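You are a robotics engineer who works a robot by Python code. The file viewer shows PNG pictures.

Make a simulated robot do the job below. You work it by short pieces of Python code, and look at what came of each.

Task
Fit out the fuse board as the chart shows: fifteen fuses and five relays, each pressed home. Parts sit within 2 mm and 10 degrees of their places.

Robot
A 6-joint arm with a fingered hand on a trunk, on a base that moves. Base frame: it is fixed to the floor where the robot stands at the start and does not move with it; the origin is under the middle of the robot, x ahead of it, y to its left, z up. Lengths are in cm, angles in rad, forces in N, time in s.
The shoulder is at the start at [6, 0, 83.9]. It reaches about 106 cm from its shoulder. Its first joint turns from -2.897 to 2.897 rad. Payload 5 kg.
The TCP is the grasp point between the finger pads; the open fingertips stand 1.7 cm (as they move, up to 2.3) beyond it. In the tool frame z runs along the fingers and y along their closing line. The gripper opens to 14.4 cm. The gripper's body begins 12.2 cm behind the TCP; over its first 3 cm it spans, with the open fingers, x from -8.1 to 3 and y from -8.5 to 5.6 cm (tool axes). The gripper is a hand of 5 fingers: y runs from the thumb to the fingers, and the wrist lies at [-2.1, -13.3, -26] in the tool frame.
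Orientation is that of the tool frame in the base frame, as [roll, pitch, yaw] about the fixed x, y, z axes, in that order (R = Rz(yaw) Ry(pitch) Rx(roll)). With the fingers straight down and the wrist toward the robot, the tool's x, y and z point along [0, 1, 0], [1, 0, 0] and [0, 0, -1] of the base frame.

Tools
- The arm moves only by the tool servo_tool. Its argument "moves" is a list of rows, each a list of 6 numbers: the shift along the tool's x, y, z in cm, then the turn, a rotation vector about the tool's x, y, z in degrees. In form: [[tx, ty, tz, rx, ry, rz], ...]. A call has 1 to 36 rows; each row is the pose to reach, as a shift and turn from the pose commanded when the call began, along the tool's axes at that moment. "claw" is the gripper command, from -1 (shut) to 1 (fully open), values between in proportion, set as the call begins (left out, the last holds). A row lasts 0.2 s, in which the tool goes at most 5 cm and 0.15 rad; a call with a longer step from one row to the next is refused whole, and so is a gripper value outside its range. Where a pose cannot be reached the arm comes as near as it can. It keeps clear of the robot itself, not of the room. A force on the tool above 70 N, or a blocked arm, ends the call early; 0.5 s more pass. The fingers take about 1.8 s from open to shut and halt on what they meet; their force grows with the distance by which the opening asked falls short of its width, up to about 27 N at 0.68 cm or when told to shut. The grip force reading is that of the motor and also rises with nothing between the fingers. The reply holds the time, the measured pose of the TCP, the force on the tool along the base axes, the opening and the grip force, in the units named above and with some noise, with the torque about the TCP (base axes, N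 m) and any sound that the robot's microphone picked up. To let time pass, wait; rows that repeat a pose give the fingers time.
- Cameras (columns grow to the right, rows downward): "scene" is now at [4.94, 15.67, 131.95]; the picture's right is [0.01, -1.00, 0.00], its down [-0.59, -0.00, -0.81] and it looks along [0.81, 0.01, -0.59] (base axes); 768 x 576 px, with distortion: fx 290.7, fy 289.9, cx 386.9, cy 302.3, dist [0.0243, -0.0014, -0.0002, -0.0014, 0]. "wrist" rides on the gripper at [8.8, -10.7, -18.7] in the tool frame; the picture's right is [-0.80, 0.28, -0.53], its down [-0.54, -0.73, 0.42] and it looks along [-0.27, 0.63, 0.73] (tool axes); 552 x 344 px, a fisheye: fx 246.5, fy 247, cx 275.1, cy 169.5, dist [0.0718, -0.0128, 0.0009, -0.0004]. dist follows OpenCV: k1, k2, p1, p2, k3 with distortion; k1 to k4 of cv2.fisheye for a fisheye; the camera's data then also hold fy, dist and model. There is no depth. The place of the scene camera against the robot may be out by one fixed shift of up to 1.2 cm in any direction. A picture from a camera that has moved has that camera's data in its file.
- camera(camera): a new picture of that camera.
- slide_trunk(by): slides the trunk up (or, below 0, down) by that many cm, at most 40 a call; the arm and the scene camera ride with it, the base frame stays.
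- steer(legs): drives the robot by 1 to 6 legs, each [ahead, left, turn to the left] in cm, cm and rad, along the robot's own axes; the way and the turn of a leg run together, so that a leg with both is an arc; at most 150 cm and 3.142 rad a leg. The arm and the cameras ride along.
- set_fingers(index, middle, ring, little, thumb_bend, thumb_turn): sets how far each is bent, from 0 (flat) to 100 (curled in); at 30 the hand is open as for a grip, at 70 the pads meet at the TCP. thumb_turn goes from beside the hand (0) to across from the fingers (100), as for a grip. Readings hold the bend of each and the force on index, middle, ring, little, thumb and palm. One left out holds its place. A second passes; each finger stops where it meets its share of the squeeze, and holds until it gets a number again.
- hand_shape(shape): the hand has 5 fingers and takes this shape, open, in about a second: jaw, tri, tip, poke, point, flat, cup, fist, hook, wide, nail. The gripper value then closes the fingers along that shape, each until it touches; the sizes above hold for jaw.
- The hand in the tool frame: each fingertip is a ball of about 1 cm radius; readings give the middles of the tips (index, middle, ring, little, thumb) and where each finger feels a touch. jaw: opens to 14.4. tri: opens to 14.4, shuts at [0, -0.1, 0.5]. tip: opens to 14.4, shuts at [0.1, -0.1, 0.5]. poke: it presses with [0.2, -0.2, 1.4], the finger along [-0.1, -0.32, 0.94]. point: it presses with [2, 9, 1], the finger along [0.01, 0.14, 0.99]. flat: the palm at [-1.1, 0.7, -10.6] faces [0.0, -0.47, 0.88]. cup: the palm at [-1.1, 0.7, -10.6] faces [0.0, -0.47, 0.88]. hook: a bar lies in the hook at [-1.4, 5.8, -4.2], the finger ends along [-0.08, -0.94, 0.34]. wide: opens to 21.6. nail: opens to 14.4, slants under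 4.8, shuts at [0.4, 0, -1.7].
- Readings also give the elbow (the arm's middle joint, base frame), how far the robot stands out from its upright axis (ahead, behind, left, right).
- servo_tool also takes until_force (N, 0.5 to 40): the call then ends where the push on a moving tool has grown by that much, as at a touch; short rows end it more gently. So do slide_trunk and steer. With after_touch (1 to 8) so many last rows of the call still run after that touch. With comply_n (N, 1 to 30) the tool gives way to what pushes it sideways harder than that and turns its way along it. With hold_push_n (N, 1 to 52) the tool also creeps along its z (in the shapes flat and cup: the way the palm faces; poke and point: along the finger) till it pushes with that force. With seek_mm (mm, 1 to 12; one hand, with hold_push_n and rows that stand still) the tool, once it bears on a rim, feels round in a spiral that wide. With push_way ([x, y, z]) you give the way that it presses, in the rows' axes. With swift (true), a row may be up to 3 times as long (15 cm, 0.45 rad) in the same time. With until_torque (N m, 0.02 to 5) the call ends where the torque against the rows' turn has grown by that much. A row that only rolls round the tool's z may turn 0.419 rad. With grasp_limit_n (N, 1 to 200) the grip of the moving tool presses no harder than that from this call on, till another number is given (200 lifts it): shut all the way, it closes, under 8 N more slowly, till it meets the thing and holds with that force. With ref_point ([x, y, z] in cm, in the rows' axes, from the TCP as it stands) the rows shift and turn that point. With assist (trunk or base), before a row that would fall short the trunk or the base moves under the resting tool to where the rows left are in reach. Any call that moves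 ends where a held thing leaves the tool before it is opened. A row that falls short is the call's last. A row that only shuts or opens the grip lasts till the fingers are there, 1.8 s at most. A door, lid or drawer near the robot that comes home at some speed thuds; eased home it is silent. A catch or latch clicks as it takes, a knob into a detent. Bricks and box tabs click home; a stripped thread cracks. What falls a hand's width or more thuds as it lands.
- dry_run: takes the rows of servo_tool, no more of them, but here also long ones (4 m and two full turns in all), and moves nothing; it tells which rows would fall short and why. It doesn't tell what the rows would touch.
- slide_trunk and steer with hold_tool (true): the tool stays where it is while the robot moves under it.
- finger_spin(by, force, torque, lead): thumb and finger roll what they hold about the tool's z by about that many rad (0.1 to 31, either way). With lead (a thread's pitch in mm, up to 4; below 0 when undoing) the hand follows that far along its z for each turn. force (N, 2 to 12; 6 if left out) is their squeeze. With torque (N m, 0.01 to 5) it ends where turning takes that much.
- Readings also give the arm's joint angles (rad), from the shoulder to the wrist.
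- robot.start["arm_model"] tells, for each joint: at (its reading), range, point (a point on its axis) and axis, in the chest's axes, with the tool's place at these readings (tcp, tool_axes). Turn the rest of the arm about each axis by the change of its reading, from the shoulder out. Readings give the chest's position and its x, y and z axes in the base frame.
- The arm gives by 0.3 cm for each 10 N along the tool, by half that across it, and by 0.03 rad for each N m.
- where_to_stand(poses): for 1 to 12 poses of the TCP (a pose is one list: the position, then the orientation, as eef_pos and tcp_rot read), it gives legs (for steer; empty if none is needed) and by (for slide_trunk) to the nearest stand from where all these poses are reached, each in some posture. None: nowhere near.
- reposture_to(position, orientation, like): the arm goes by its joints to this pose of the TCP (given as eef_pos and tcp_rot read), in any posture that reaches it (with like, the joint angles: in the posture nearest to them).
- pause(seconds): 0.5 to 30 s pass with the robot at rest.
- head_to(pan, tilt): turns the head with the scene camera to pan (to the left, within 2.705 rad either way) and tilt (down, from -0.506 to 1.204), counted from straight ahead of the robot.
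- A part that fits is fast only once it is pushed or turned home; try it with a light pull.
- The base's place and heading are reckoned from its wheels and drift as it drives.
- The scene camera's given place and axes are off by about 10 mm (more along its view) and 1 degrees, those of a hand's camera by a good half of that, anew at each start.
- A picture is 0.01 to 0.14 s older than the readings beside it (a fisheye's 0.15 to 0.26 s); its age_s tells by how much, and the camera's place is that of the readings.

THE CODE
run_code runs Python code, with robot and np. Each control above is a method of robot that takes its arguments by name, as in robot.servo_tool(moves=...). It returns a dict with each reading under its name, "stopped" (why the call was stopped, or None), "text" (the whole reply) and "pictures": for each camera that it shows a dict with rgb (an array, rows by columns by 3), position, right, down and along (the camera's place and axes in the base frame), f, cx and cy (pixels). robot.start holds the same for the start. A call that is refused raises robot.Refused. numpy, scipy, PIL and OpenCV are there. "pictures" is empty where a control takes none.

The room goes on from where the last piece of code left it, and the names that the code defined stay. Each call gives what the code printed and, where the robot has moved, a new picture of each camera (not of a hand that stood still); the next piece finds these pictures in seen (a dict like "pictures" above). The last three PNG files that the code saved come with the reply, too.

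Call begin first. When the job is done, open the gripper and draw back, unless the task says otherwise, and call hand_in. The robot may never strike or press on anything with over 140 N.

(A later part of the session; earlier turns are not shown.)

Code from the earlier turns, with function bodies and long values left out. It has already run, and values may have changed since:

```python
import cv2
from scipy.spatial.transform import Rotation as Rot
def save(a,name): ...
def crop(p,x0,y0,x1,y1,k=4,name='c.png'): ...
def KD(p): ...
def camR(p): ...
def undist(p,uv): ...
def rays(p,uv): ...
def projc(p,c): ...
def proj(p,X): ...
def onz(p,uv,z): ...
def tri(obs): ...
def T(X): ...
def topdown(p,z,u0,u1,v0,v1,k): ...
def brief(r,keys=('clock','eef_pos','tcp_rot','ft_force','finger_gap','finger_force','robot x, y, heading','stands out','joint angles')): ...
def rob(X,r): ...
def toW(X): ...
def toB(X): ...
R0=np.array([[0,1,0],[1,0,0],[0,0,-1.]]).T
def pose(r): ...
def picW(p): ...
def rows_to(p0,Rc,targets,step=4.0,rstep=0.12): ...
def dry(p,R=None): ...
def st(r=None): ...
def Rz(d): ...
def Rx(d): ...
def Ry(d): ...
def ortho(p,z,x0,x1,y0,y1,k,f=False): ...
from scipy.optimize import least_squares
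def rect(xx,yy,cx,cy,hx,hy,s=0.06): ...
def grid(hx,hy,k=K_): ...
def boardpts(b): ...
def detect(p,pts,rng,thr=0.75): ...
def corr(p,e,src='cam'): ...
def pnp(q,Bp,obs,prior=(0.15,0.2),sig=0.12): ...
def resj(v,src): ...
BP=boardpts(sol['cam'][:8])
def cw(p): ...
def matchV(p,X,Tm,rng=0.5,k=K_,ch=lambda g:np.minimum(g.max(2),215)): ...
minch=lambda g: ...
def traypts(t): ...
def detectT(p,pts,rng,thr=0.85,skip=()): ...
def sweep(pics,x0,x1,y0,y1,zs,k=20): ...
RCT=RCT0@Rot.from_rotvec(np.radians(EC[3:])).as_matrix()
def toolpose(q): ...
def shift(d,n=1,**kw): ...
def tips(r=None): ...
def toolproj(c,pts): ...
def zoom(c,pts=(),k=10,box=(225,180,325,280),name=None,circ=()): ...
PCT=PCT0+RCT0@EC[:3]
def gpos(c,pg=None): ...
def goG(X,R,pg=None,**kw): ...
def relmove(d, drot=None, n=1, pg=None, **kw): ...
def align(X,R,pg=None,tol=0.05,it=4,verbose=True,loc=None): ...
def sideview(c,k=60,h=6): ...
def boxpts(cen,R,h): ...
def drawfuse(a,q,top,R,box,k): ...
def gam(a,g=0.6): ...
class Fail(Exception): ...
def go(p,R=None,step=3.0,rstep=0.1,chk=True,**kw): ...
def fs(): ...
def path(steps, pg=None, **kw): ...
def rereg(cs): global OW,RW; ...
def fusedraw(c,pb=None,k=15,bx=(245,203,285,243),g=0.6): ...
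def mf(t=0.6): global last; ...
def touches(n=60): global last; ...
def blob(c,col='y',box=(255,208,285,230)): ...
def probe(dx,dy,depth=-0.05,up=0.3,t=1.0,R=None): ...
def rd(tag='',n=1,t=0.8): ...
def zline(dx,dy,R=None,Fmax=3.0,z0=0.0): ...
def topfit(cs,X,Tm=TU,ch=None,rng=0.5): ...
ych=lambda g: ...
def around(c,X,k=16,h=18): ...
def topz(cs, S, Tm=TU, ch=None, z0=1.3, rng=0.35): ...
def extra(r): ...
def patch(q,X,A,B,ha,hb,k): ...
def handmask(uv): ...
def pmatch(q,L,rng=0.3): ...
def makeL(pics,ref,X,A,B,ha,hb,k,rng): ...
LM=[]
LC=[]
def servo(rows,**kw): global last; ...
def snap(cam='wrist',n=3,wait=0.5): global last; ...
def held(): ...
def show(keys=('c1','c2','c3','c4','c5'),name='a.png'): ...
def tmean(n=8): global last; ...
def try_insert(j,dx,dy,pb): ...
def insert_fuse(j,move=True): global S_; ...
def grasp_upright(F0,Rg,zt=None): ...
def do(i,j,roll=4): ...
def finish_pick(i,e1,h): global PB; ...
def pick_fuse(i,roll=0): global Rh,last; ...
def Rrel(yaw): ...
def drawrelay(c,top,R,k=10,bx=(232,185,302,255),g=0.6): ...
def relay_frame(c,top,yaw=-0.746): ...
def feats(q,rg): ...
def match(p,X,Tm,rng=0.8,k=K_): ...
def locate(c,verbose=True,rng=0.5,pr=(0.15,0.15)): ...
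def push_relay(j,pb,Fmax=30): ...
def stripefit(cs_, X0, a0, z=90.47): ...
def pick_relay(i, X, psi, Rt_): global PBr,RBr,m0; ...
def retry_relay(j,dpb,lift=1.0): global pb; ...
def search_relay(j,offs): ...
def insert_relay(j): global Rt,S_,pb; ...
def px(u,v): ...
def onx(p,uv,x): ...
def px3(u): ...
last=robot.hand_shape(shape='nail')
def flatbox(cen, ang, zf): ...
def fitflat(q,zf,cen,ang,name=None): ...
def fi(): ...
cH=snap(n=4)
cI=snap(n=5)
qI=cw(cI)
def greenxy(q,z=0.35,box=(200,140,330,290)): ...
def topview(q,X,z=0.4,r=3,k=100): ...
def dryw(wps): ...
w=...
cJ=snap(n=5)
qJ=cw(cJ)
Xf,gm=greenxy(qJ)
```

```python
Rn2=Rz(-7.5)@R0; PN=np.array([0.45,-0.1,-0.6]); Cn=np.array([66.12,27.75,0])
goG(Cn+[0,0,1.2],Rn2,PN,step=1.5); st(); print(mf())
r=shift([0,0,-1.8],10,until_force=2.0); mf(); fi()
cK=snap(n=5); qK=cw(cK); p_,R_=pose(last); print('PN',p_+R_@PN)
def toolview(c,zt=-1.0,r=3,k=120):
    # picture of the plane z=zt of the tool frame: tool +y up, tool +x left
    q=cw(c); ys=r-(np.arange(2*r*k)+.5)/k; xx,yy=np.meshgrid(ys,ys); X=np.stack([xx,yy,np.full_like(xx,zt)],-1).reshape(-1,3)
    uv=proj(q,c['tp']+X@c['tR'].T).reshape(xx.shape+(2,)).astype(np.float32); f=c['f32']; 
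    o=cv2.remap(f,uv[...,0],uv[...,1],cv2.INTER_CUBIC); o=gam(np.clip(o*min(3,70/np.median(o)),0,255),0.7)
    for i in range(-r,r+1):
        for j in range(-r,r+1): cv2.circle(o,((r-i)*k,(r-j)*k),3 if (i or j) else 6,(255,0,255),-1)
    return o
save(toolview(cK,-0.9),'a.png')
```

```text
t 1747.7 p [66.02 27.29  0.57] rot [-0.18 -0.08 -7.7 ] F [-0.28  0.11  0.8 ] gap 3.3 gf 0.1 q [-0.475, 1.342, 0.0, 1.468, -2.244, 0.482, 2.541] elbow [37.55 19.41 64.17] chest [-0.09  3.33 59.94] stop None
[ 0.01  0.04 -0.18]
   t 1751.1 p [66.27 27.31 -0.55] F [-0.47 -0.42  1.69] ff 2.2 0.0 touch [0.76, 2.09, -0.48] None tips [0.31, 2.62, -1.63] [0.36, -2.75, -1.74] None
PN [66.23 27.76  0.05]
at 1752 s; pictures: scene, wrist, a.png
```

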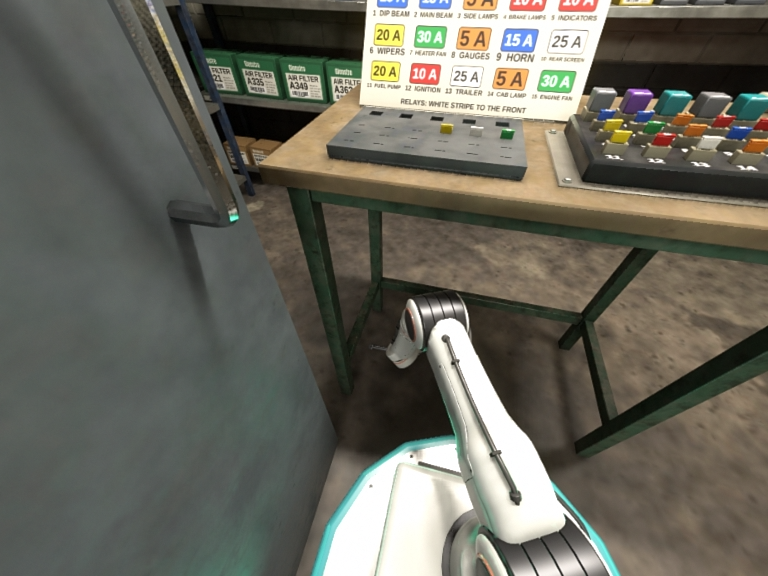

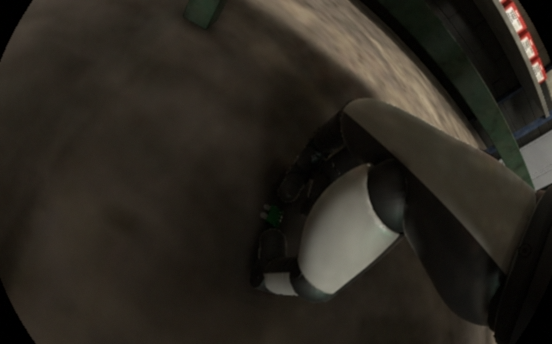

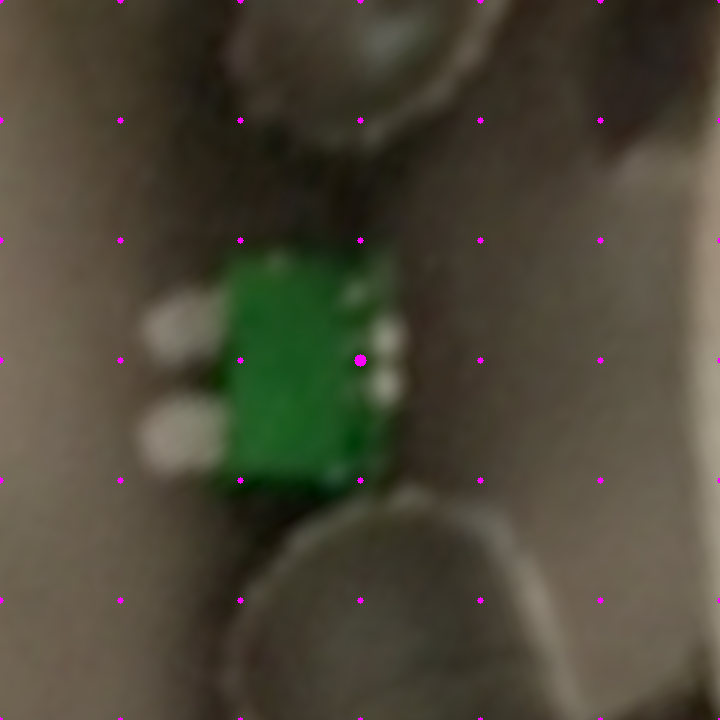

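```python
shift([0,0,0.25]); shift(pose(last)[1]@np.array([0.12,-0.05,0])); shift([0,0,-0.25])
servo([[0]*6]*3,claw=-1,grasp_limit_n=5,hold_push_n=2); fi()
cL=snap(n=4); fi()
shift([0,0,0.6],2); fi()
cs_=[cL]
for k in range(3):
    cs_.append(snap(n=4,wait=2.0)); fi()
save(np.hstack([toolview(c,-0.9,k=80) for c in cs_]),'a.png')
```

```text
t 1755.6 p [66.04 27.44 -0.58] F [0.74 0.15 2.28] ff 6.5 4.3 touch [0.22, 0.81, -0.71] [-0.19, -1.09, -0.69] tips [0.42, 1.58, -1.55] [0.24, -1.95, -1.77] None
   t 1756.1 p [66.05 27.43 -0.58] F [1.19 0.31 2.18] ff 6.5 4.5 touch [0.15, 0.84, -0.68] [-0.2, -1.04, -0.65] tips [0.42, 1.58, -1.55] [0.26, -1.99, -1.84] None
   t 1756.8 p [66.08 27.57  0.12] F [ 0.8  -0.43 -0.4 ] ff 4.2 4.2 touch [-0.09, 0.74, -0.79] [-0.21, -1.05, -0.7] tips [0.42, 1.58, -1.55] [0.27, -1.95, -1.8] None
   t 1758.8 p [66.08 27.57  0.12] F [-0.07 -0.06  0.04] ff 4.7 4.6 touch [-0.2, 0.64, -0.68] [-0.14, -1.25, -0.7] tips [0.46, 1.34, -1.68] [0.33, -2.01, -1.63] None
   t 1760.8 p [66.08 27.57  0.12] F [-0.03 -0.08 -0.09] ff 4.6 4.6 touch [-0.19, 0.69, -0.71] [-0.29, -1.2, -0.69] tips [0.46, 1.34, -1.68] [0.33, -2.01, -1.63] None
   t 1762.8 p [66.08 27.57  0.12] F [ 0.08  0.09 -0.16] ff 4.5 4.6 touch [-0.19, 0.71, -0.71] [-0.21, -1.27, -0.77] tips [0.46, 1.34, -1.68] [0.33, -2.01, -1.63] None
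at 1763 s; pictures: scene, wrist, a.png
```

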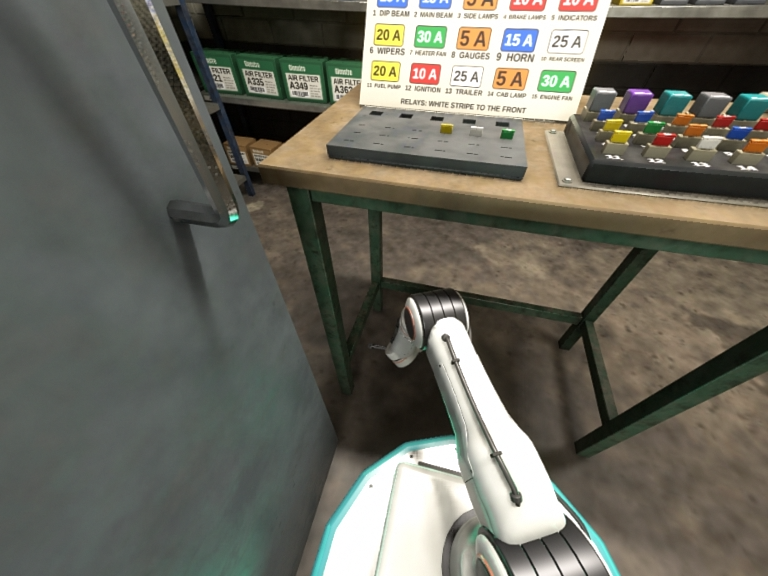

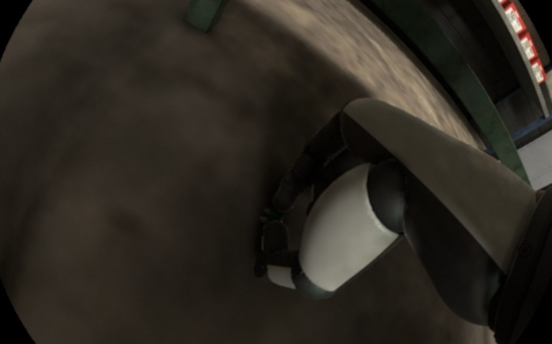

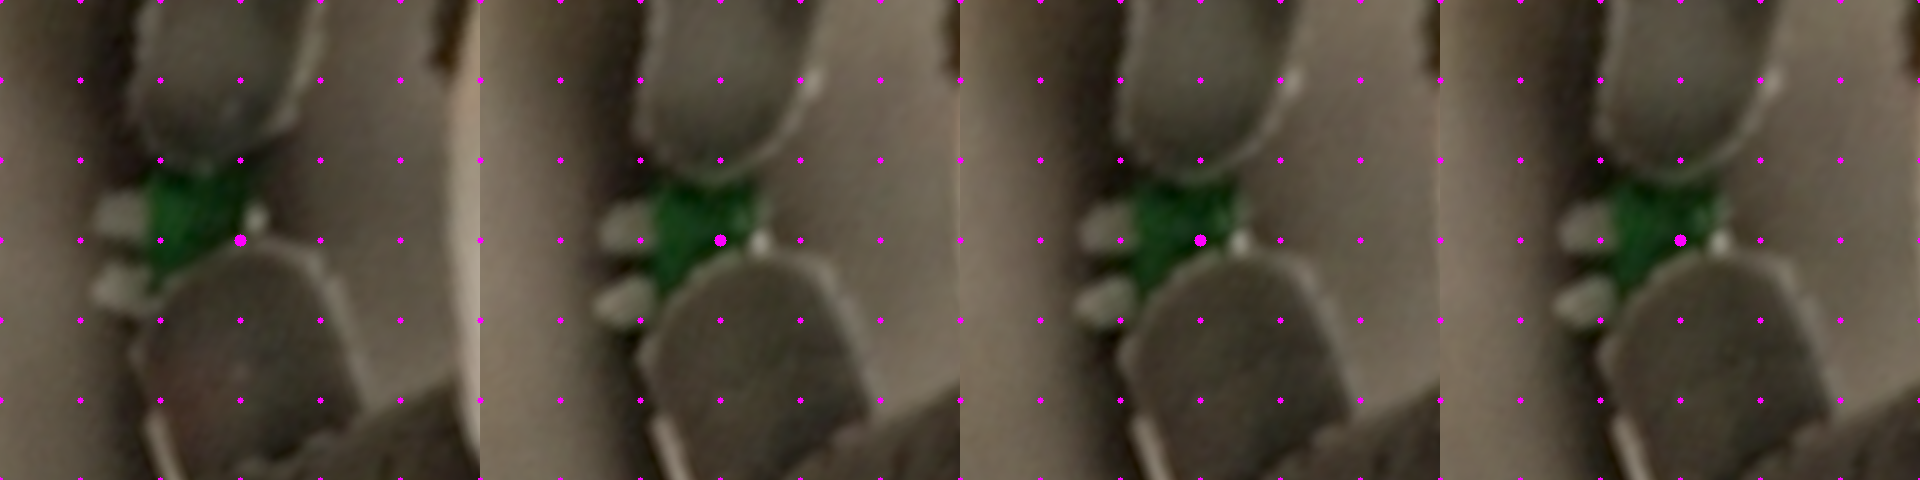

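```python
cands={}
def scan(n,v,d=0):
    if isinstance(v,dict) and 'rgb' in v and 'position' in v:
        q=v.get('q',None)
        if q is not None and isinstance(q,dict):
            D=np.linalg.norm(q['position']-BP[14]); u=proj(q,BP[14])[0]
            if D<40 and 20<u[0]<530 and 20<u[1]<325: cands[n]=(round(D,1),u.round(),q['position'].round(1),v)
    elif isinstance(v,dict) and d<2:
        for k,x in v.items(): scan(n+'.'+str(k),x,d+1)
    elif isinstance(v,(list,tuple)) and d<2 and len(v)<60:
        for k,x in enumerate(v): scan(n+'.'+str(k),x,d+1)
for n,v in list(globals().items()):
    if n not in('cands','seen','last'): scan(n,v)
ks=sorted(cands,key=lambda k:cands[k][0])
for k in ks[:25]: print(k,cands[k][:3])
```

```text
cal.14 (np.float64(25.1), array([160., 308.]), array([ 49.1,  -5.7, 112.8]))
pics.14 (np.float64(25.1), array([160., 308.]), array([ 49.1,  -5.7, 112.8]))
cal.2 (np.float64(26.5), array([240., 289.]), array([ 44.1,  -7.7, 114.7]))
pics.2 (np.float64(26.5), array([240., 289.]), array([ 44.1,  -7.7, 114.7]))
cal.9 (np.float64(28.6), array([236., 299.]), array([ 49.7,  -6. , 116.9]))
pics.9 (np.float64(28.6), array([236., 299.]), array([ 49.7,  -6. , 116.9]))
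cal.10 (np.float64(29.4), array([244., 262.]), array([ 50.3,  -4.2, 116.9]))
pics.10 (np.float64(29.4), array([244., 262.]), array([ 50.3,  -4.2, 116.9]))
cal.11 (np.float64(30.4), array([231., 275.]), array([ 52.3,  -8. , 119.3]))
pics.11 (np.float64(30.4), array([231., 275.]), array([ 52.3,  -8. , 119.3]))
cal.3 (np.float64(30.5), array([300., 315.]), array([ 44.1,   0.3, 114.9]))
pics.3 (np.float64(30.5), array([300., 315.]), array([ 44.1,   0.3, 114.9]))
cal.12 (np.float64(30.9), array([253., 229.]), array([ 53.8,  -7.9, 119.7]))
pics.12 (np.float64(30.9), array([253., 229.]), array([ 53.8,  -7.9, 119.7]))
cal.5 (np.float64(31.2), array([188., 322.]), array([ 49. ,  -9.8, 120.8]))
cal.16 (np.float64(31.2), array([267., 277.]), array([ 53.1, -11.7, 121. ]))
pics.5 (np.float64(31.2), array([188., 322.]), array([ 49. ,  -9.8, 120.8]))
pics.16 (np.float64(31.2), array([267., 277.]), array([ 53.1, -11.7, 121. ]))
cs.2 (np.float64(32.6), array([327., 274.]), array([ 38.1,   3.2, 113.2]))
pics.22 (np.float64(32.6), array([327., 274.]), array([ 38.1,   3.2, 113.2]))
cs.1 (np.float64(34.4), array([347., 305.]), array([ 41.2,   7.3, 113.2]))
pics.21 (np.float64(34.4), array([347., 305.]), array([ 41.2,   7.3, 113.2]))
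c_a (np.float64(35.8), array([384., 279.]), array([ 37.5,  10.7, 109.4]))
res_.0.2 (np.float64(36.0), array([381., 281.]), array([ 37.8,  10.6, 110. ]))
res_.8.2 (np.float64(36.0), array([381., 281.]), array([ 37.9,  10.7, 110. ]))
at 1763 s; pictures: none, as the robot has not moved
```

```python
S15=BP[14]
ims=[]
for k in ['cal.2','cal.14','cal.11']:
    q=cands[k][3]['q']; ims.append(topview(q,S15,z=90.61,r=3,k=100))
save(np.hstack(ims),'a.png')
q=cands['cal.2'][3]['q']; save(gam(ortho(q,90.0,42,62,-24,0,50),0.6),'b.png')
print(BP[10:15]); print(len(LM),len(LC),[L[0].round(1).tolist() for L in LM],[L[0].round(1).tolist() for L in LC])
```

```text
[[ 49.47   1.39  90.61]
 [ 49.41  -3.32  90.61]
 [ 49.35  -8.03  90.61]
 [ 49.3  -12.74  90.61]
 [ 49.24 -17.44  90.61]]
20 23 [[56.2, 1.3, 89.3], [56.2, -3.4, 89.3], [56.1, -8.1, 89.3], [56.1, -12.8, 89.3], [56.0, -17.5, 89.4], [52.0, 1.4, 89.3], [52.0, -3.4, 89.4], [51.9, -8.1, 89.3], [51.9, -12.8, 89.3], [51.8, -17.5, 89.3], [47.8, 1.4, 89.4], [47.8, -3.3, 89.4], [47.7, -8.0, 89.3], [47.7, -12.7, 89.3], [47.6, -17.5, 89.3], [60.5, 1.3, 89.3], [60.5, -3.5, 89.3], [60.4, -8.2, 89.3], [60.4, -12.9, 89.3], [60.3, -17.6, 89.4]] [[72.8, 18.0, 88.4], [72.8, 22.0, 88.4], [72.9, 26.0, 88.5], [72.9, 30.0, 88.5], [73.0, 34.0, 88.5], [73.0, 38.0, 88.5], [73.1, 42.0, 88.5], [75.0, 18.0, 92.3], [75.1, 21.9, 92.4], [75.1, 26.0, 92.4], [75.2, 29.9, 92.4], [75.2, 33.9, 92.4], [75.3, 37.9, 92.4], [75.3, 41.9, 92.4], [77.3, 18.0, 96.2], [77.3, 21.9, 96.2], [77.4, 25.9, 96.3], [77.5, 29.9, 96.3], [77.5, 33.9, 96.3], [77.5, 37.9, 96.3], [79.5, 18.0, 100.1], [79.6, 21.9, 100.1], [79.6, 25.9, 100.1]]
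at 1763 s; pictures: a.png, b.png
```

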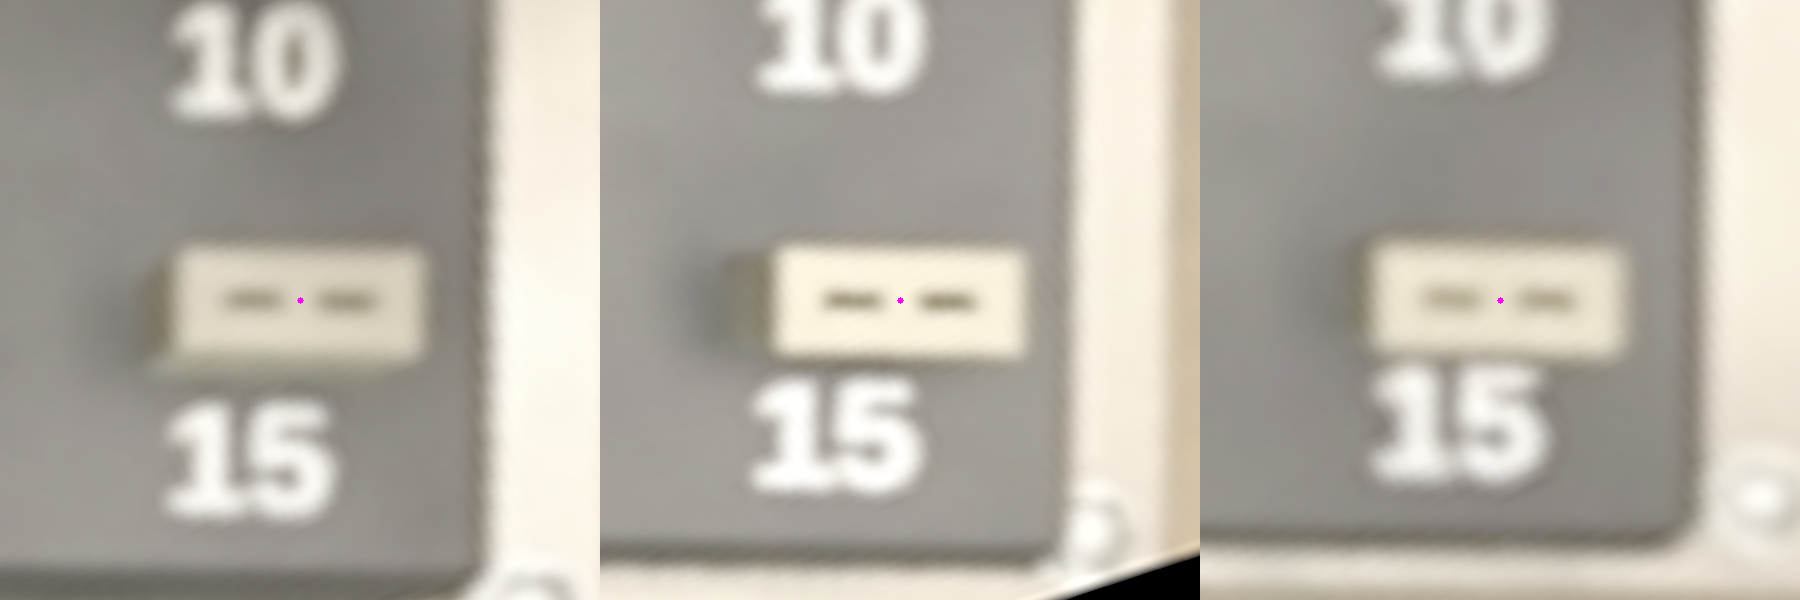

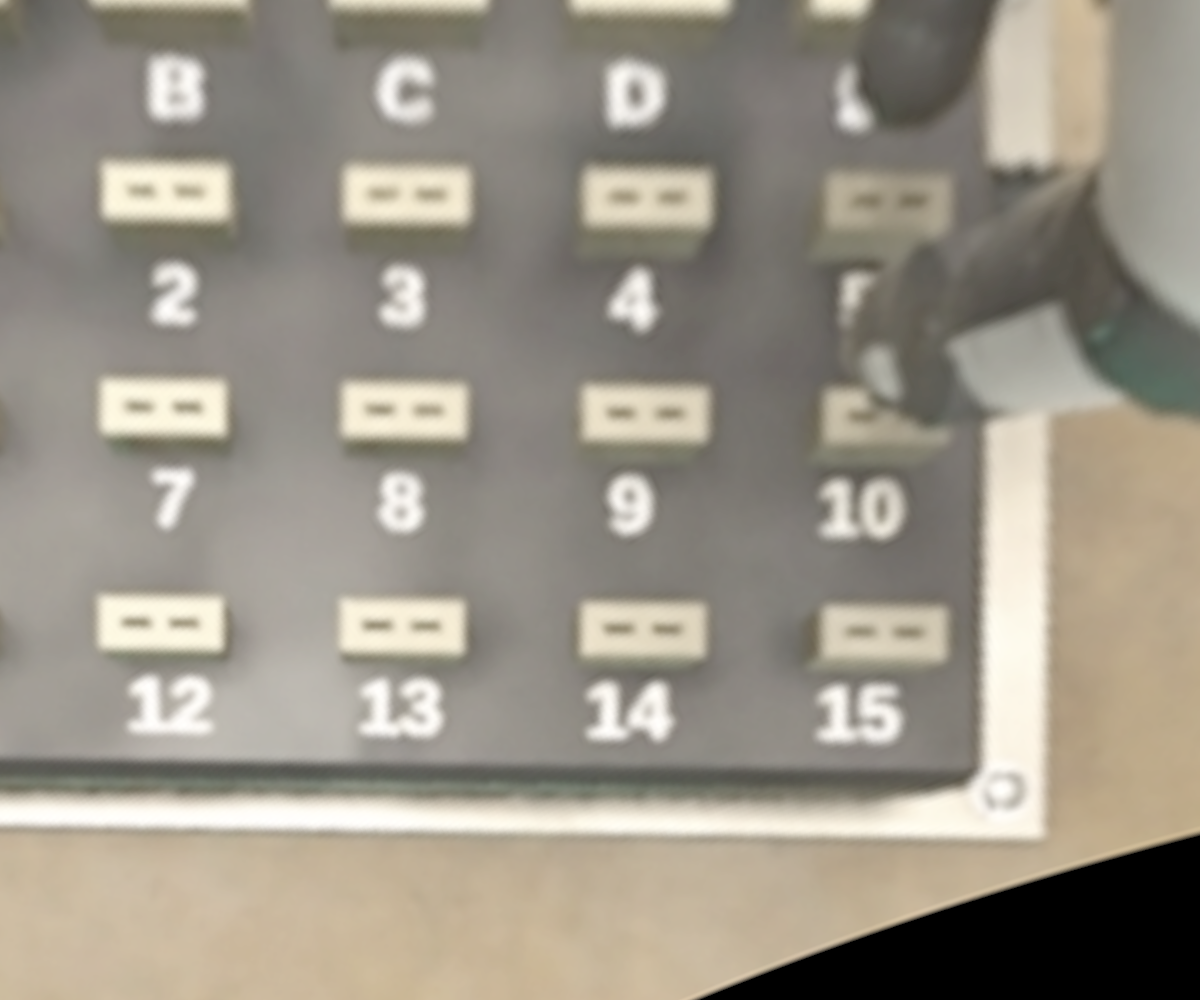

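```python
AM=robot.start['arm_model']; JI=[0,1,3,4,5,6]
AAX=np.array(AM['axis']); APT=np.array(AM['point']); AAT=np.array(AM['at']); ATCP=np.array(AM['tcp']); AR=np.array(AM['tool_axes']).T; ARG=np.array(AM['range'])
def fk(q):
    Rm=np.eye(3); t=np.zeros(3); P=[]
    for j in JI:
        P.append(Rm@APT[j]+t); Rj=Rot.from_rotvec(AAX[j]/np.linalg.norm(AAX[j])*(q[j]-AAT[j])).as_matrix()
        t=t+Rm@(APT[j]-Rj@APT[j]); Rm=Rm@Rj
    return Rm@ATCP+t,Rm@AR,np.array(P)
def ik(p,R,q0):
    q=np.array(q0,float)
    def res(x):
        q[JI]=x; a,b,_=fk(q); return np.r_[a-p,20*Rot.from_matrix(b@R.T).as_rotvec(),0.02*(x-np.array(q0)[JI])]
    s=least_squares(res,q[JI].copy()); q[JI]=s.x; return q.copy(),np.linalg.norm(s.fun[:6])
def track(wps,q0,chest,show=True):
    q=np.array(q0,float); p,R,_=fk(q); p=p+chest; out=[]
    for P_,R_ in wps:
        P_=np.array(P_,float); rv=Rot.from_matrix(R.T@R_).as_rotvec(); n=max(1,int(max(np.linalg.norm(P_-p)/3,np.linalg.norm(rv)/0.06))); mx=0; mg=9; ez=0
        for i in range(1,n+1):
            q1,e=ik(p+(P_-p)*i/n-chest,R@Rot.from_rotvec(rv*i/n).as_matrix(),q); mx=max(mx,np.abs(q1-q).max()); q=q1
            mg=min(mg,np.minimum(q-ARG[:,0],ARG[:,1]-q)[JI].min()); ez=max(ez,fk(q)[2][2,2]+chest[2])
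        p,R=P_,R_
        if show: print(P_,'q',q[JI],'err %.2f step %.2f margin %.2f elbow'%(e,mx,mg),fk(q)[2][2]+chest,'wrist',fk(q)[2][4]+chest)
    return q
ch=toW(last['chest position']); a,b,P_=fk(np.array(last['joint angles'])); print(a+ch,pose(last)[0],np.degrees(Rot.from_matrix(b@pose(last)[1].T).as_rotvec()))
cs_=[]
for k in range(3):
    cs_.append(snap(n=4,wait=5.0)); fi()
save(np.hstack([toolview(c,-0.9,k=80) for c in cs_]),'a.png')
q=track([([66,25,3],Rz(-7)@Ry(15)@R0),([66,22,3],Rz(20)@Ry(20)@R0),([66,22,3],Rz(40)@Ry(15)@R0),([66,20,1],Rz(45)@R0),([66,20,0],Rz(45)@Rx(25)@R0)],last['joint angles'],ch)
print((Rz(45)@Rx(25)@R0))
q=track([([66,27.5,0],Rz(-7)@Rx(25)@R0)],last['joint angles'],ch)
```

```text
[66.08 27.82  0.1 ] [66.08 27.57  0.12] [ 0.04 -0.07  0.21]
   t 1767.8 p [66.08 27.57  0.12] F [ 0.02 -0.02  0.05] ff 4.3 4.3 touch [-0.2, 0.84, -0.73] [-0.19, -1.22, -0.7] tips [0.42, 1.5, -1.59] [0.33, -2.01, -1.63] None
   t 1772.8 p [66.08 27.57  0.12] F [0.04 0.04 0.03] ff 4.3 4.4 touch [-0.18, 0.78, -0.79] [-0.2, -1.13, -0.77] tips [0.42, 1.5, -1.59] [0.33, -2.01, -1.63] None
   t 1777.8 p [66.08 27.57  0.12] F [-0.02  0.04 -0.1 ] ff 4.4 4.5 touch [-0.11, 0.86, -0.9] [-0.25, -1.16, -0.72] tips [0.42, 1.5, -1.59] [0.33, -2.01, -1.63] None
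[66. 25.  3.] q [-0.36  1.28  1.38 -0.98  0.26  1.29] err 0.00 step 0.50 margin 0.59 elbow [38.69 15.71 66.18] wrist [59.64 23.63 31.58]
[66. 22.  3.] q [-0.26  1.31  1.3   0.04  0.28 -0.26] err 0.00 step 0.26 margin 0.75 elbow [39.89 12.45 65.32] wrist [63.32 18.75 32.01]
[66. 22.  3.] q [-0.23  1.3   1.34  0.77  0.27 -1.34] err 0.00 step 0.23 margin 0.75 elbow [40.13 11.22 65.7 ] wrist [62.66 16.42 31.58]
[66. 20.  1.] q [-0.11  1.33  1.47  1.89  0.5  -2.75] err 0.00 step 0.51 margin 0.25 elbow [41.    7.19 64.48] wrist [58.08  9.07 27.02]
[66. 20.  0.] q [ 0.03  1.58  1.02  1.    0.92 -1.94] err 0.00 step 0.18 margin 0.42 elbow [41.24  2.21 55.84] wrist [65.71  1.43 22.68]
[[-0.64  0.71 -0.3 ]
 [ 0.64  0.71  0.3 ]
 [ 0.42  0.   -0.91]]
[66.  27.5  0. ] q [-0.28  1.4   1.56 -3.45  0.67  3.67] err 0.00 step 0.21 margin -0.67 elbow [40.05 13.1  62.23] wrist [51.19 16.29 22.68]
at 1778 s; pictures: scene, wrist, a.png
```

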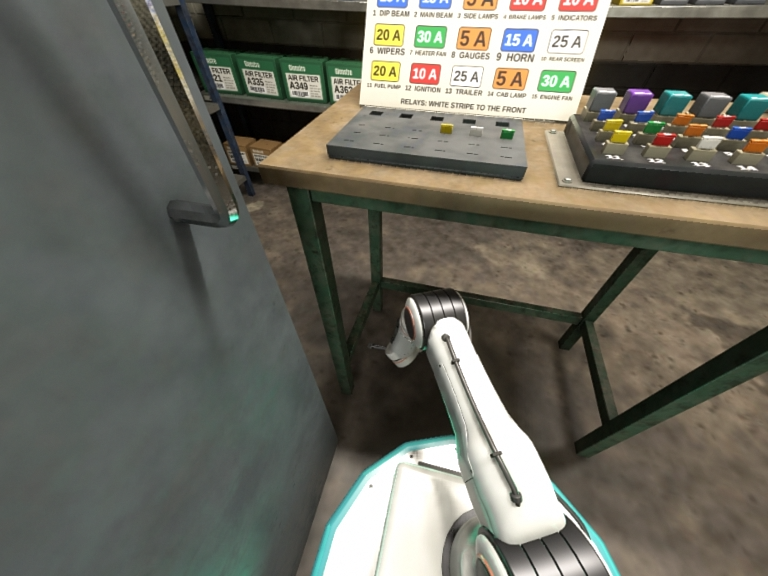

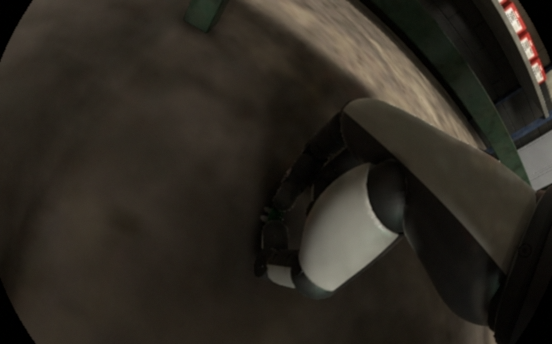

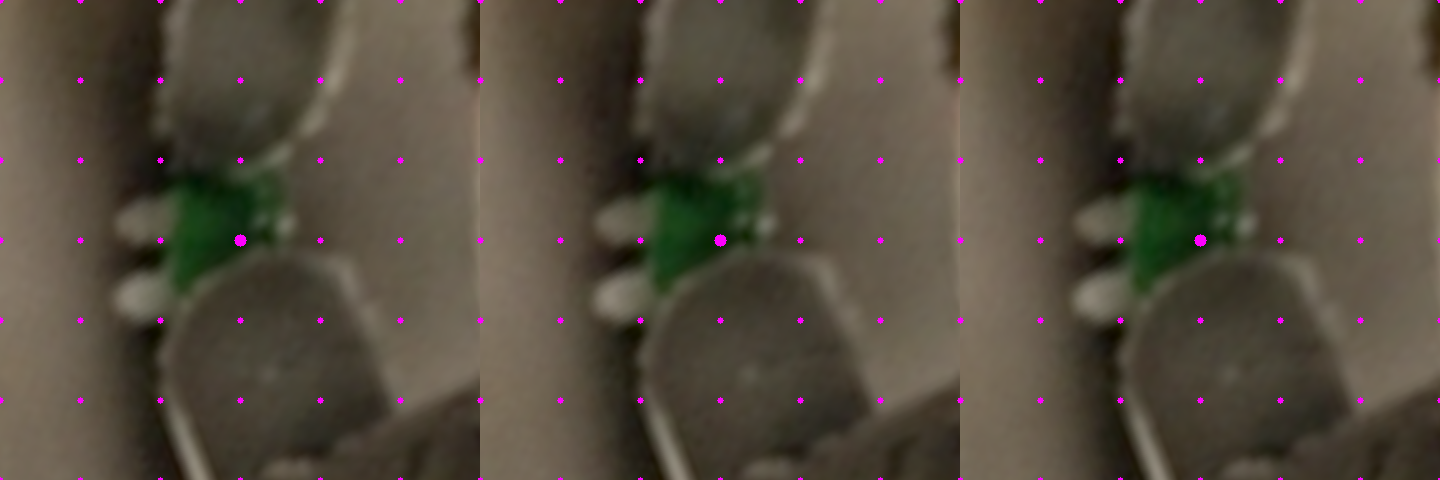

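```python
for p_,R_ in [([66,25,2],Rz(-7)@Ry(16)@R0),([66,22,2],Rz(20)@Ry(20)@R0),([66,22,2],Rz(42)@Ry(15)@R0),([65,22,1.2],Rz(52)@R0)]:
    go(np.array(p_,float),R_,step=1.5,rstep=0.04); fi(); assert held()
st()
last=robot.steer(legs=[[-30,-2,0]]); fi(); st()
cM=snap(n=4); fi(); save(np.hstack([toolview(c,-0.9,k=100) for c in (cs_[-1],cM)]),'a.png')
```

```text
t 1779.9 p [65.98 24.9   1.98] F [-0.61 -0.18 -0.2 ] ff 4.3 4.2 touch [-0.22, 0.78, -0.8] [-0.16, -1.24, -0.7] tips [0.42, 1.5, -1.59] [0.33, -2.01, -1.63] None
   t 1782.6 p [66.19 21.99  1.79] F [0.08 0.72 0.8 ] ff 4.3 4.3 touch [-0.2, 0.76, -0.71] [-0.25, -1.22, -0.69] tips [0.42, 1.5, -1.59] [0.33, -2.01, -1.63] None
   t 1785.3 p [65.75 21.97  2.21] F [-0.06  0.13 -0.5 ] ff 4.8 4.8 touch [-0.19, 0.88, -0.7] [-0.26, -1.09, -0.71] tips [0.43, 1.61, -1.45] [0.32, -1.84, -1.8] None
   t 1787.4 p [65.14 21.98  1.08] F [-0.63  1.12 -0.5 ] ff 4.5 4.4 touch [-0.17, 0.78, -0.68] [-0.35, -1.1, -0.65] tips [0.42, 1.52, -1.47] [0.32, -1.84, -1.8] None
t 1787.4 p [65.14 21.98  1.08] rot [ 0.01 -0.16 52.29] F [-0.63  1.12 -0.5 ] gap 1.08 gf 4.4 q [-0.136, 1.339, 0.0, 1.449, 1.723, 0.531, -2.693] elbow [41.11  7.81 64.25] chest [-0.07  3.31 59.93] stop None
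   t 1789.5 p [35.02 20.01  1.15] F [-0.71  0.39 -0.4 ] ff 4.6 4.5 touch [-0.2, 0.84, -0.66] [-0.29, -1.11, -0.69] tips [0.42, 1.52, -1.47] [0.32, -1.84, -1.8] None
t 1789.5 p [35.02 20.01  1.15] rot [-0.17 -0.32 52.24] F [-0.71  0.39 -0.4 ] gap 1.08 gf 5.0 q [-0.134, 1.339, 0.0, 1.452, 1.737, 0.534, -2.71] elbow [10.64  6.23 64.36] chest [-30.19   1.31  59.98] stop None
   t 1790.0 p [35.   20.01  1.18] F [ 0.09 -0.14  0.21] ff 4.4 4.4 touch [-0.22, 0.81, -0.67] [-0.35, -1.08, -0.68] tips [0.42, 1.52, -1.47] [0.32, -1.84, -1.8] None
at 1790 s; pictures: scene, wrist, a.png
```

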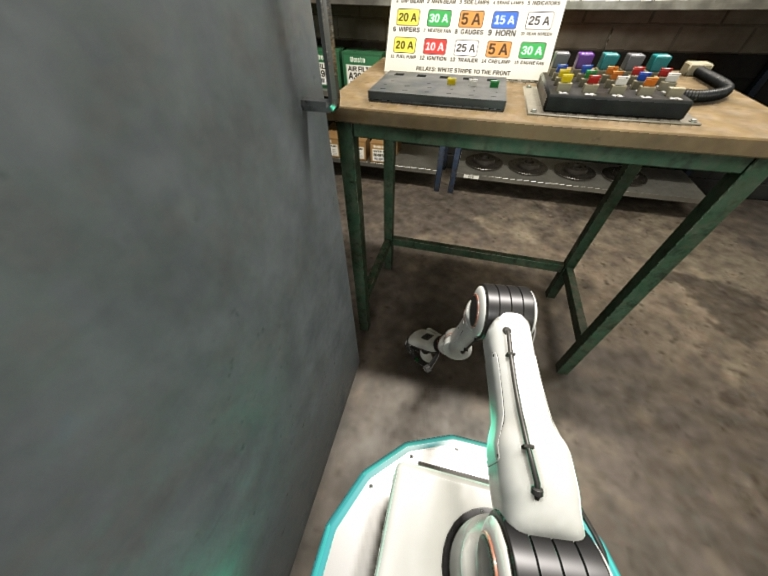

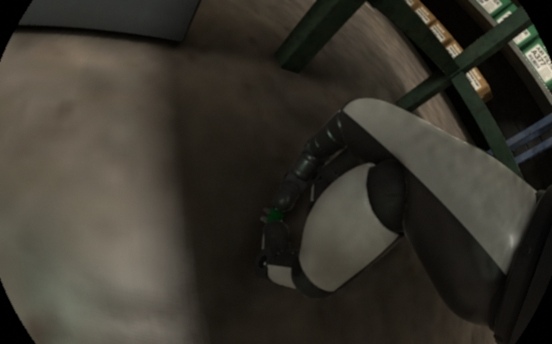

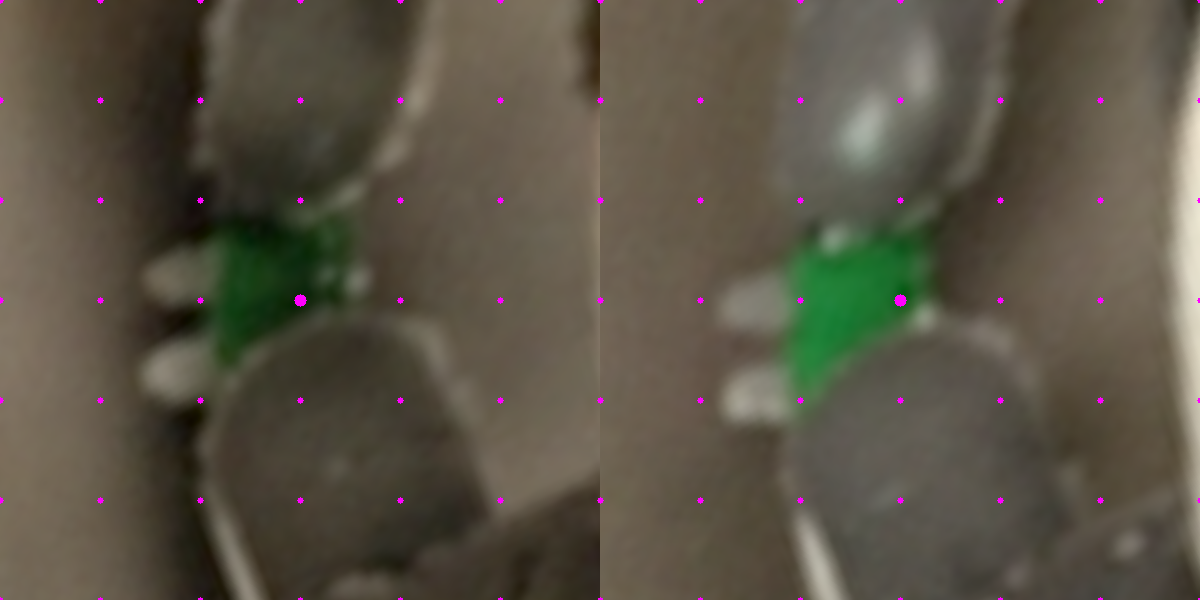

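```python
def qtool(c):
    q=dict(c); q['position']=PCT.copy(); q['right'],q['down'],q['along']=RCT[:,0].copy(),RCT[:,1].copy(),RCT[:,2].copy(); return q
def toolview(c,zt=-1.0,r=3,k=120,th=0,o0=(0,0)):
    q=qtool(c); ys=r-(np.arange(2*r*k)+.5)/k; xx,yy=np.meshgrid(ys,ys); t=np.radians(th)
    X=np.stack([o0[0]+xx*np.cos(t),o0[1]+yy,zt+xx*np.sin(t)],-1).reshape(-1,3)
    uv=proj(q,X).reshape(xx.shape+(2,)).astype(np.float32); f=c['f32']
    o=cv2.remap(f,uv[...,0],uv[...,1],cv2.INTER_CUBIC); o=gam(np.clip(o*min(3,70/np.median(o)),0,255),0.7)
    for i in range(-r,r+1):
        for j in range(-r,r+1): cv2.circle(o,((r-i)*k,(r-j)*k),2 if (i or j) else 5,(255,0,255),-1)
    return o
save(np.hstack([toolview(c,-0.9,r=2,k=120) for c in (cK,cL,cs_[-1],cM)]),'a.png')
```

```text
at 1790 s; pictures: a.png
```

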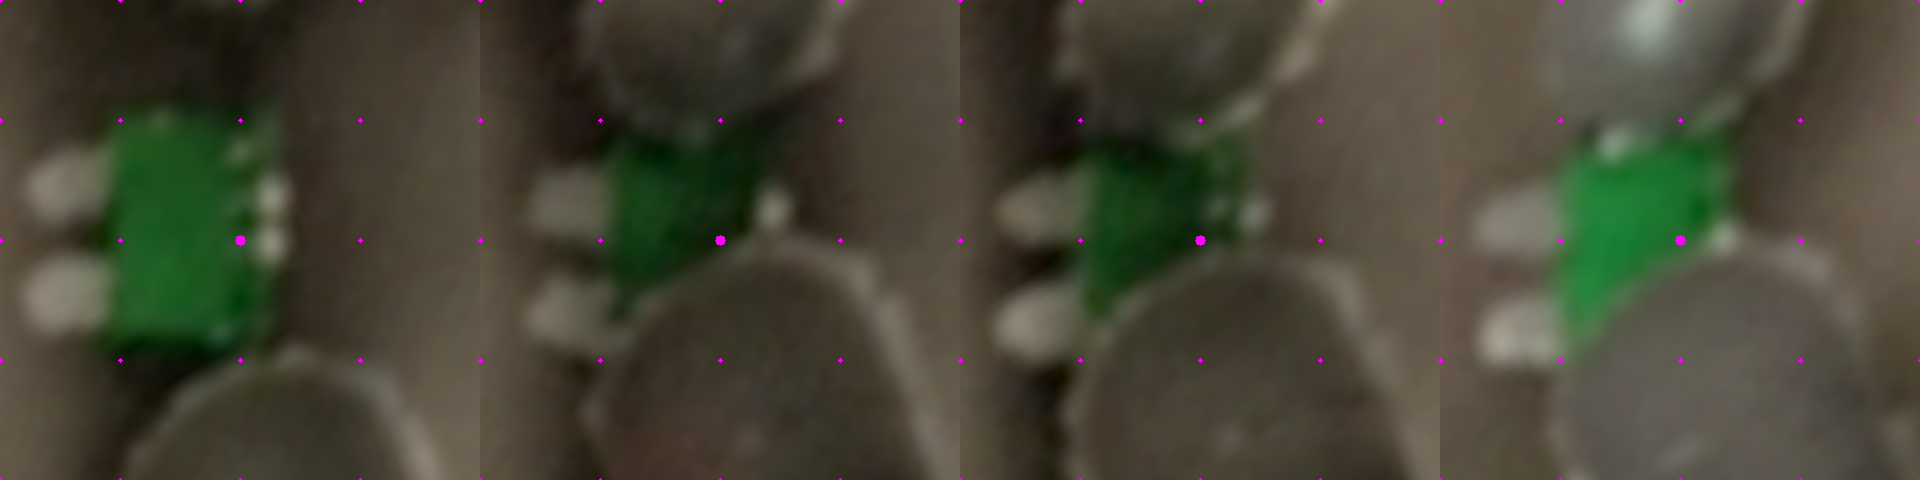

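```python
last=robot.steer(legs=[[-14,0,0]]); fi()
c0_=snap(n=3)
r=shift([0,0,-2.2],14,until_force=1.5); mf(); fi()
c1_=snap(n=3)
servo([[0]*6]*4,claw=-0.55); fi()
c2_=snap(n=3); zfl=pose(last)[0][2]
shift([0,0,2.5],3); c3_=snap(n=5); q3=cw(c3_); Xf,gm=greenxy(q3); print(Xf,gm)
save(np.hstack([toolview(c,-0.9,r=2,k=120) for c in (c0_,c1_,c2_)]),'a.png'); save(topview(q3,Xf),'b.png')
```

```text
t 1791.3 p [20.7  19.98  1.04] F [-0.2  -0.24 -1.2 ] ff 4.5 4.6 touch [-0.21, 0.75, -0.69] [-0.19, -1.15, -0.73] tips [0.45, 1.35, -1.65] [0.25, -2.04, -1.69] None
   t 1795.4 p [20.69 20.02 -0.49] F [0.12 0.07 0.8 ] ff 4.6 4.6 touch [-0.13, 0.66, -0.78] [-0.13, -1.23, -0.68] tips [0.45, 1.35, -1.65] [0.25, -2.04, -1.69] None
   t 1798.0 p [20.72 20.02 -0.56] F [-0.16 -0.12  0.74] ff 1.8 0.1 touch [0.74, 2.09, -0.52] None tips [0.23, 2.7, -1.59] [0.27, -2.85, -1.78] None
[20.07 20.01  0.35] 1.143804
at 1800 s; pictures: scene, wrist, a.png, b.png
```

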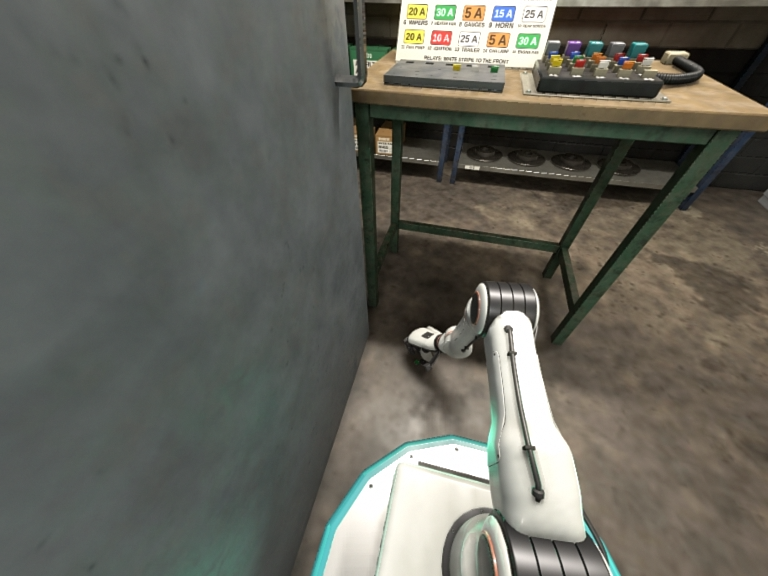

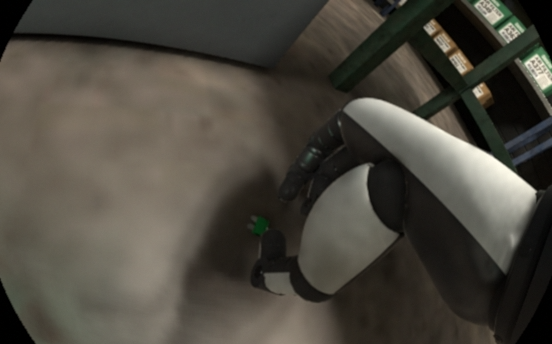

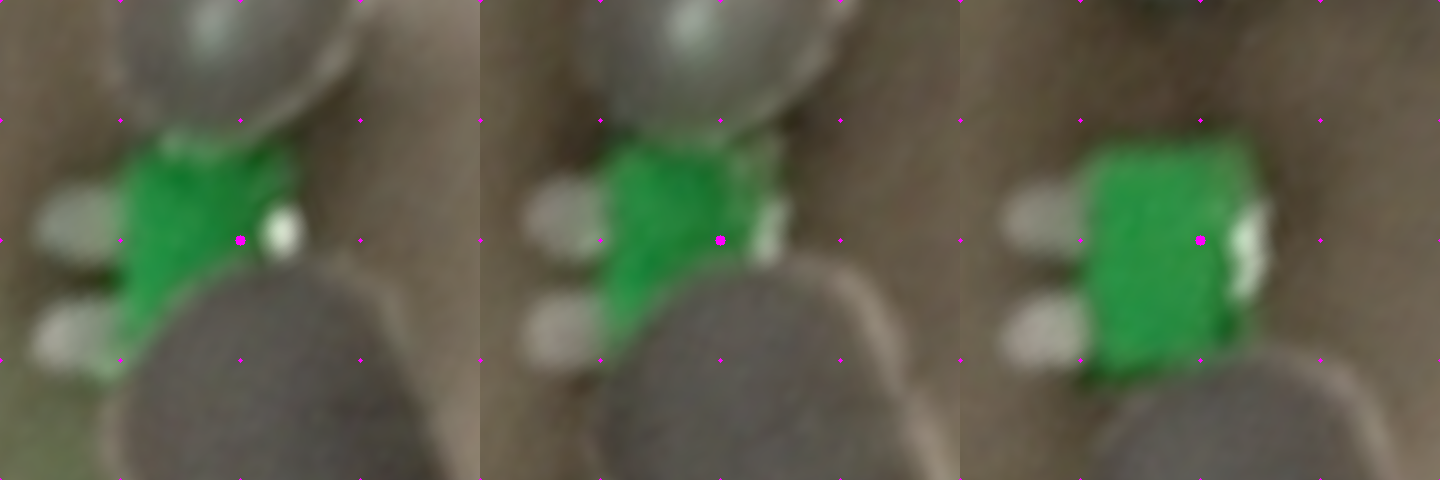

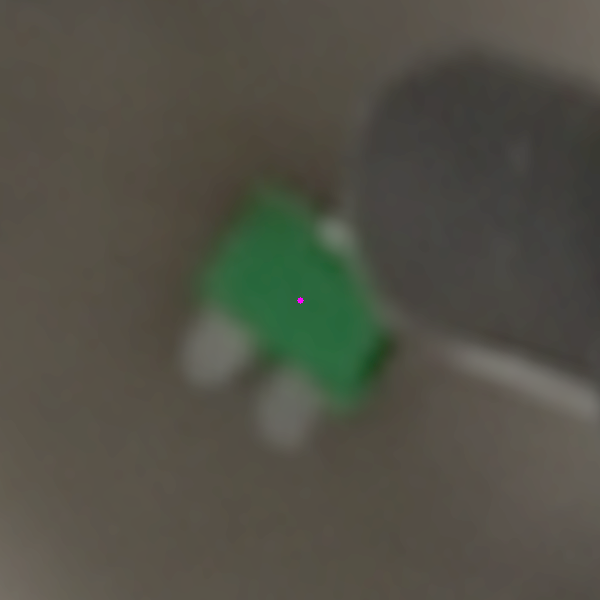

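```python
PC=np.array([-0.2,-0.15,-0.7]); yw=53
def Rtl(th,yw=53): return Rz(yw)@Rx(th)@R0
ch=toW(last['chest position'])
q=track([([20,14,4],Rtl(25)),([20,14,1],Rtl(35)),([20,14,1],Rtl(45))],last['joint angles'],ch)
for th in (30,45):
    goG([20,14,4.0],Rtl(th),PC,step=2,rstep=0.07); mf()
    r=shift([0,0,-4.5],20,until_force=2.0); mf(); p_,R_=pose(last)
    print(th,'PC',p_+R_@PC,'F',last['mean force'],'torque',last['wrist_torque'],last['finger forces'],last.get('touch'),last['stopped'][:20] if last['stopped'] else None)
    shift([0,0,3],3)
st()
```

```text
[20. 14.  4.] q [ 0.1   1.49  1.09  0.8   1.05 -2.  ] err 0.00 step 0.19 margin 0.46 elbow [-3.04 -1.98 59.09] wrist [22.3  -4.43 26.68]
[20. 14.  1.] q [ 0.13  1.78  0.63  0.59  1.34 -1.84] err 0.00 step 0.27 margin 0.28 elbow [-4.93 -2.83 48.86] wrist [25.29 -6.68 21.09]
[20. 14.  1.] q [ 0.15  2.02  0.21  0.48  1.6  -1.7 ] err 1.35 step 0.42 margin 0.04 elbow [-8.65 -3.07 41.07] wrist [25.86 -8.31 19.16]
30 PC [19.97 13.95  0.16] F [0.29, 0.06, -0.05] torque [-0.03, 0.02, 0.0] [0.0, 0.1, 0.0, 0.0, 0.0, 0.1] None None
45 PC [19.58 14.    3.29] F [-0.61, 0.08, 0.2] torque [-0.03, 0.0, -0.03] [0.1, 0.1, 0.0, 0.0, 0.0, 0.0] None None
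t 1813.2 p [19.18 14.44  5.99] rot [39.98 20.01 50.27] F [-0.04 -0.63 -0.4 ] gap 3.29 gf 0.2 q [0.134, 1.749, 0.0, 0.611, 0.525, 1.525, -1.789] elbow [-4.71 -3.28 49.63] chest [-44.5    1.39  60.  ] stop None
at 1813 s; pictures: scene, wrist
```

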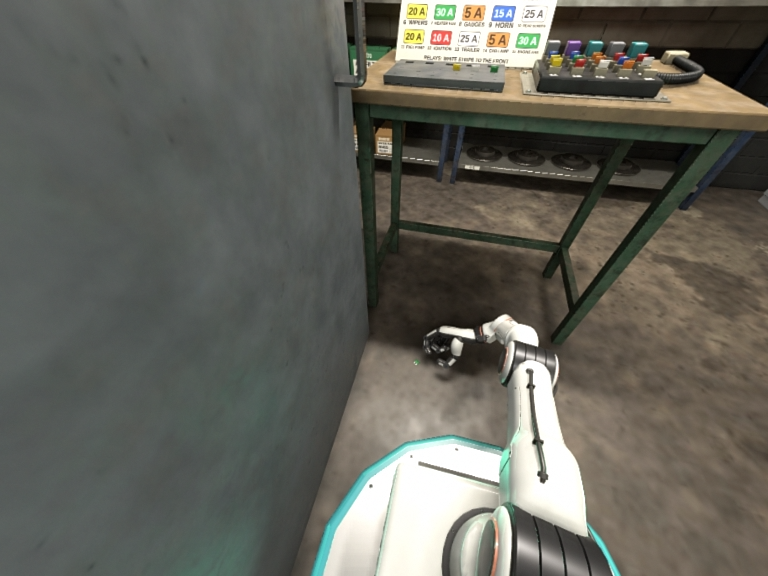

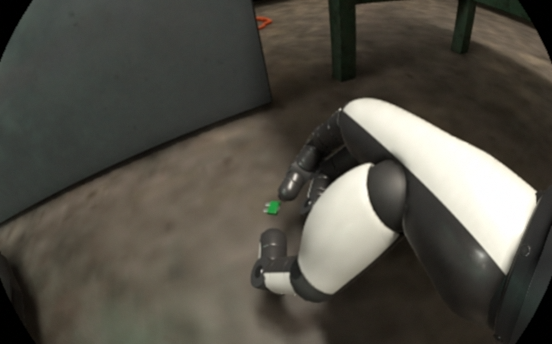

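```python
goG([12,12,7.0],Rtl(30),PC,step=2,rstep=0.07)
last=robot.steer(legs=[[12,0,0]]); st()
for th in (30,42):
    goG([20,13,3.0],Rtl(th),PC,step=2,rstep=0.07); mf()
    r=shift([0,0,-3.6],18,until_force=2.0); s_=r['stopped']; mf(); p_,R_=pose(last)
    print(th,'PC',p_+R_@PC,'F',last['mean force'],'torque',last['wrist_torque'],last['finger forces'],last.get('touch'),s_,last['joint angles'])
    shift([0,0,3],3)
st()
```

```text
t 1815.7 p [23.94 12.08  6.51] rot [27.89 13.83 51.19] F [-0.17 -0.15  0.1 ] gap 3.29 gf 0.1 q [0.148, 1.335, 0.0, 1.414, 0.862, 1.063, -2.159] elbow [ 8.48 -4.74 64.65] chest [-32.45   1.23  60.05] stop None
30 PC [19.94 13.24  0.12] F [0.16, 0.58, 0.61] torque [0.01, 0.0, -0.01] [0.8, 0.0, 0.1, 0.0, 0.1, 0.0] [[-0.36, 1.86, -0.72], None, None, None, None] stopped in row 16: the force on the tool changed by as much as was asked; the commanded pose now lies on the row's line, as far along as the tool got [0.133, 1.471, 0.0, 1.396, 0.974, 1.009, -2.283]
42 PC [19.88 12.92  1.02] F [-0.31, 0.02, 0.94] torque [0.11, -0.01, 0.05] [0.0, 0.0, 0.1, 1.1, 0.0, 0.0] [None, None, None, [-7.19, 2.34, -5.58], None] stopped in row 13: the force on the tool changed by as much as was asked; the commanded pose now lies on the row's line, as far along as the tool got [0.171, 1.587, 0.0, 1.182, 0.737, 1.26, -2.105]
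t 1829.3 p [19.68 13.42  3.56] rot [38.68 19.32 50.56] F [ 0.09 -0.58  0.3 ] gap 3.34 gf 0.0 q [0.171, 1.501, 0.0, 1.269, 0.74, 1.258, -2.105] elbow [ 8.7  -5.11 58.72] chest [-32.42   1.23  60.05] stop None
at 1829 s; pictures: scene, wrist
```

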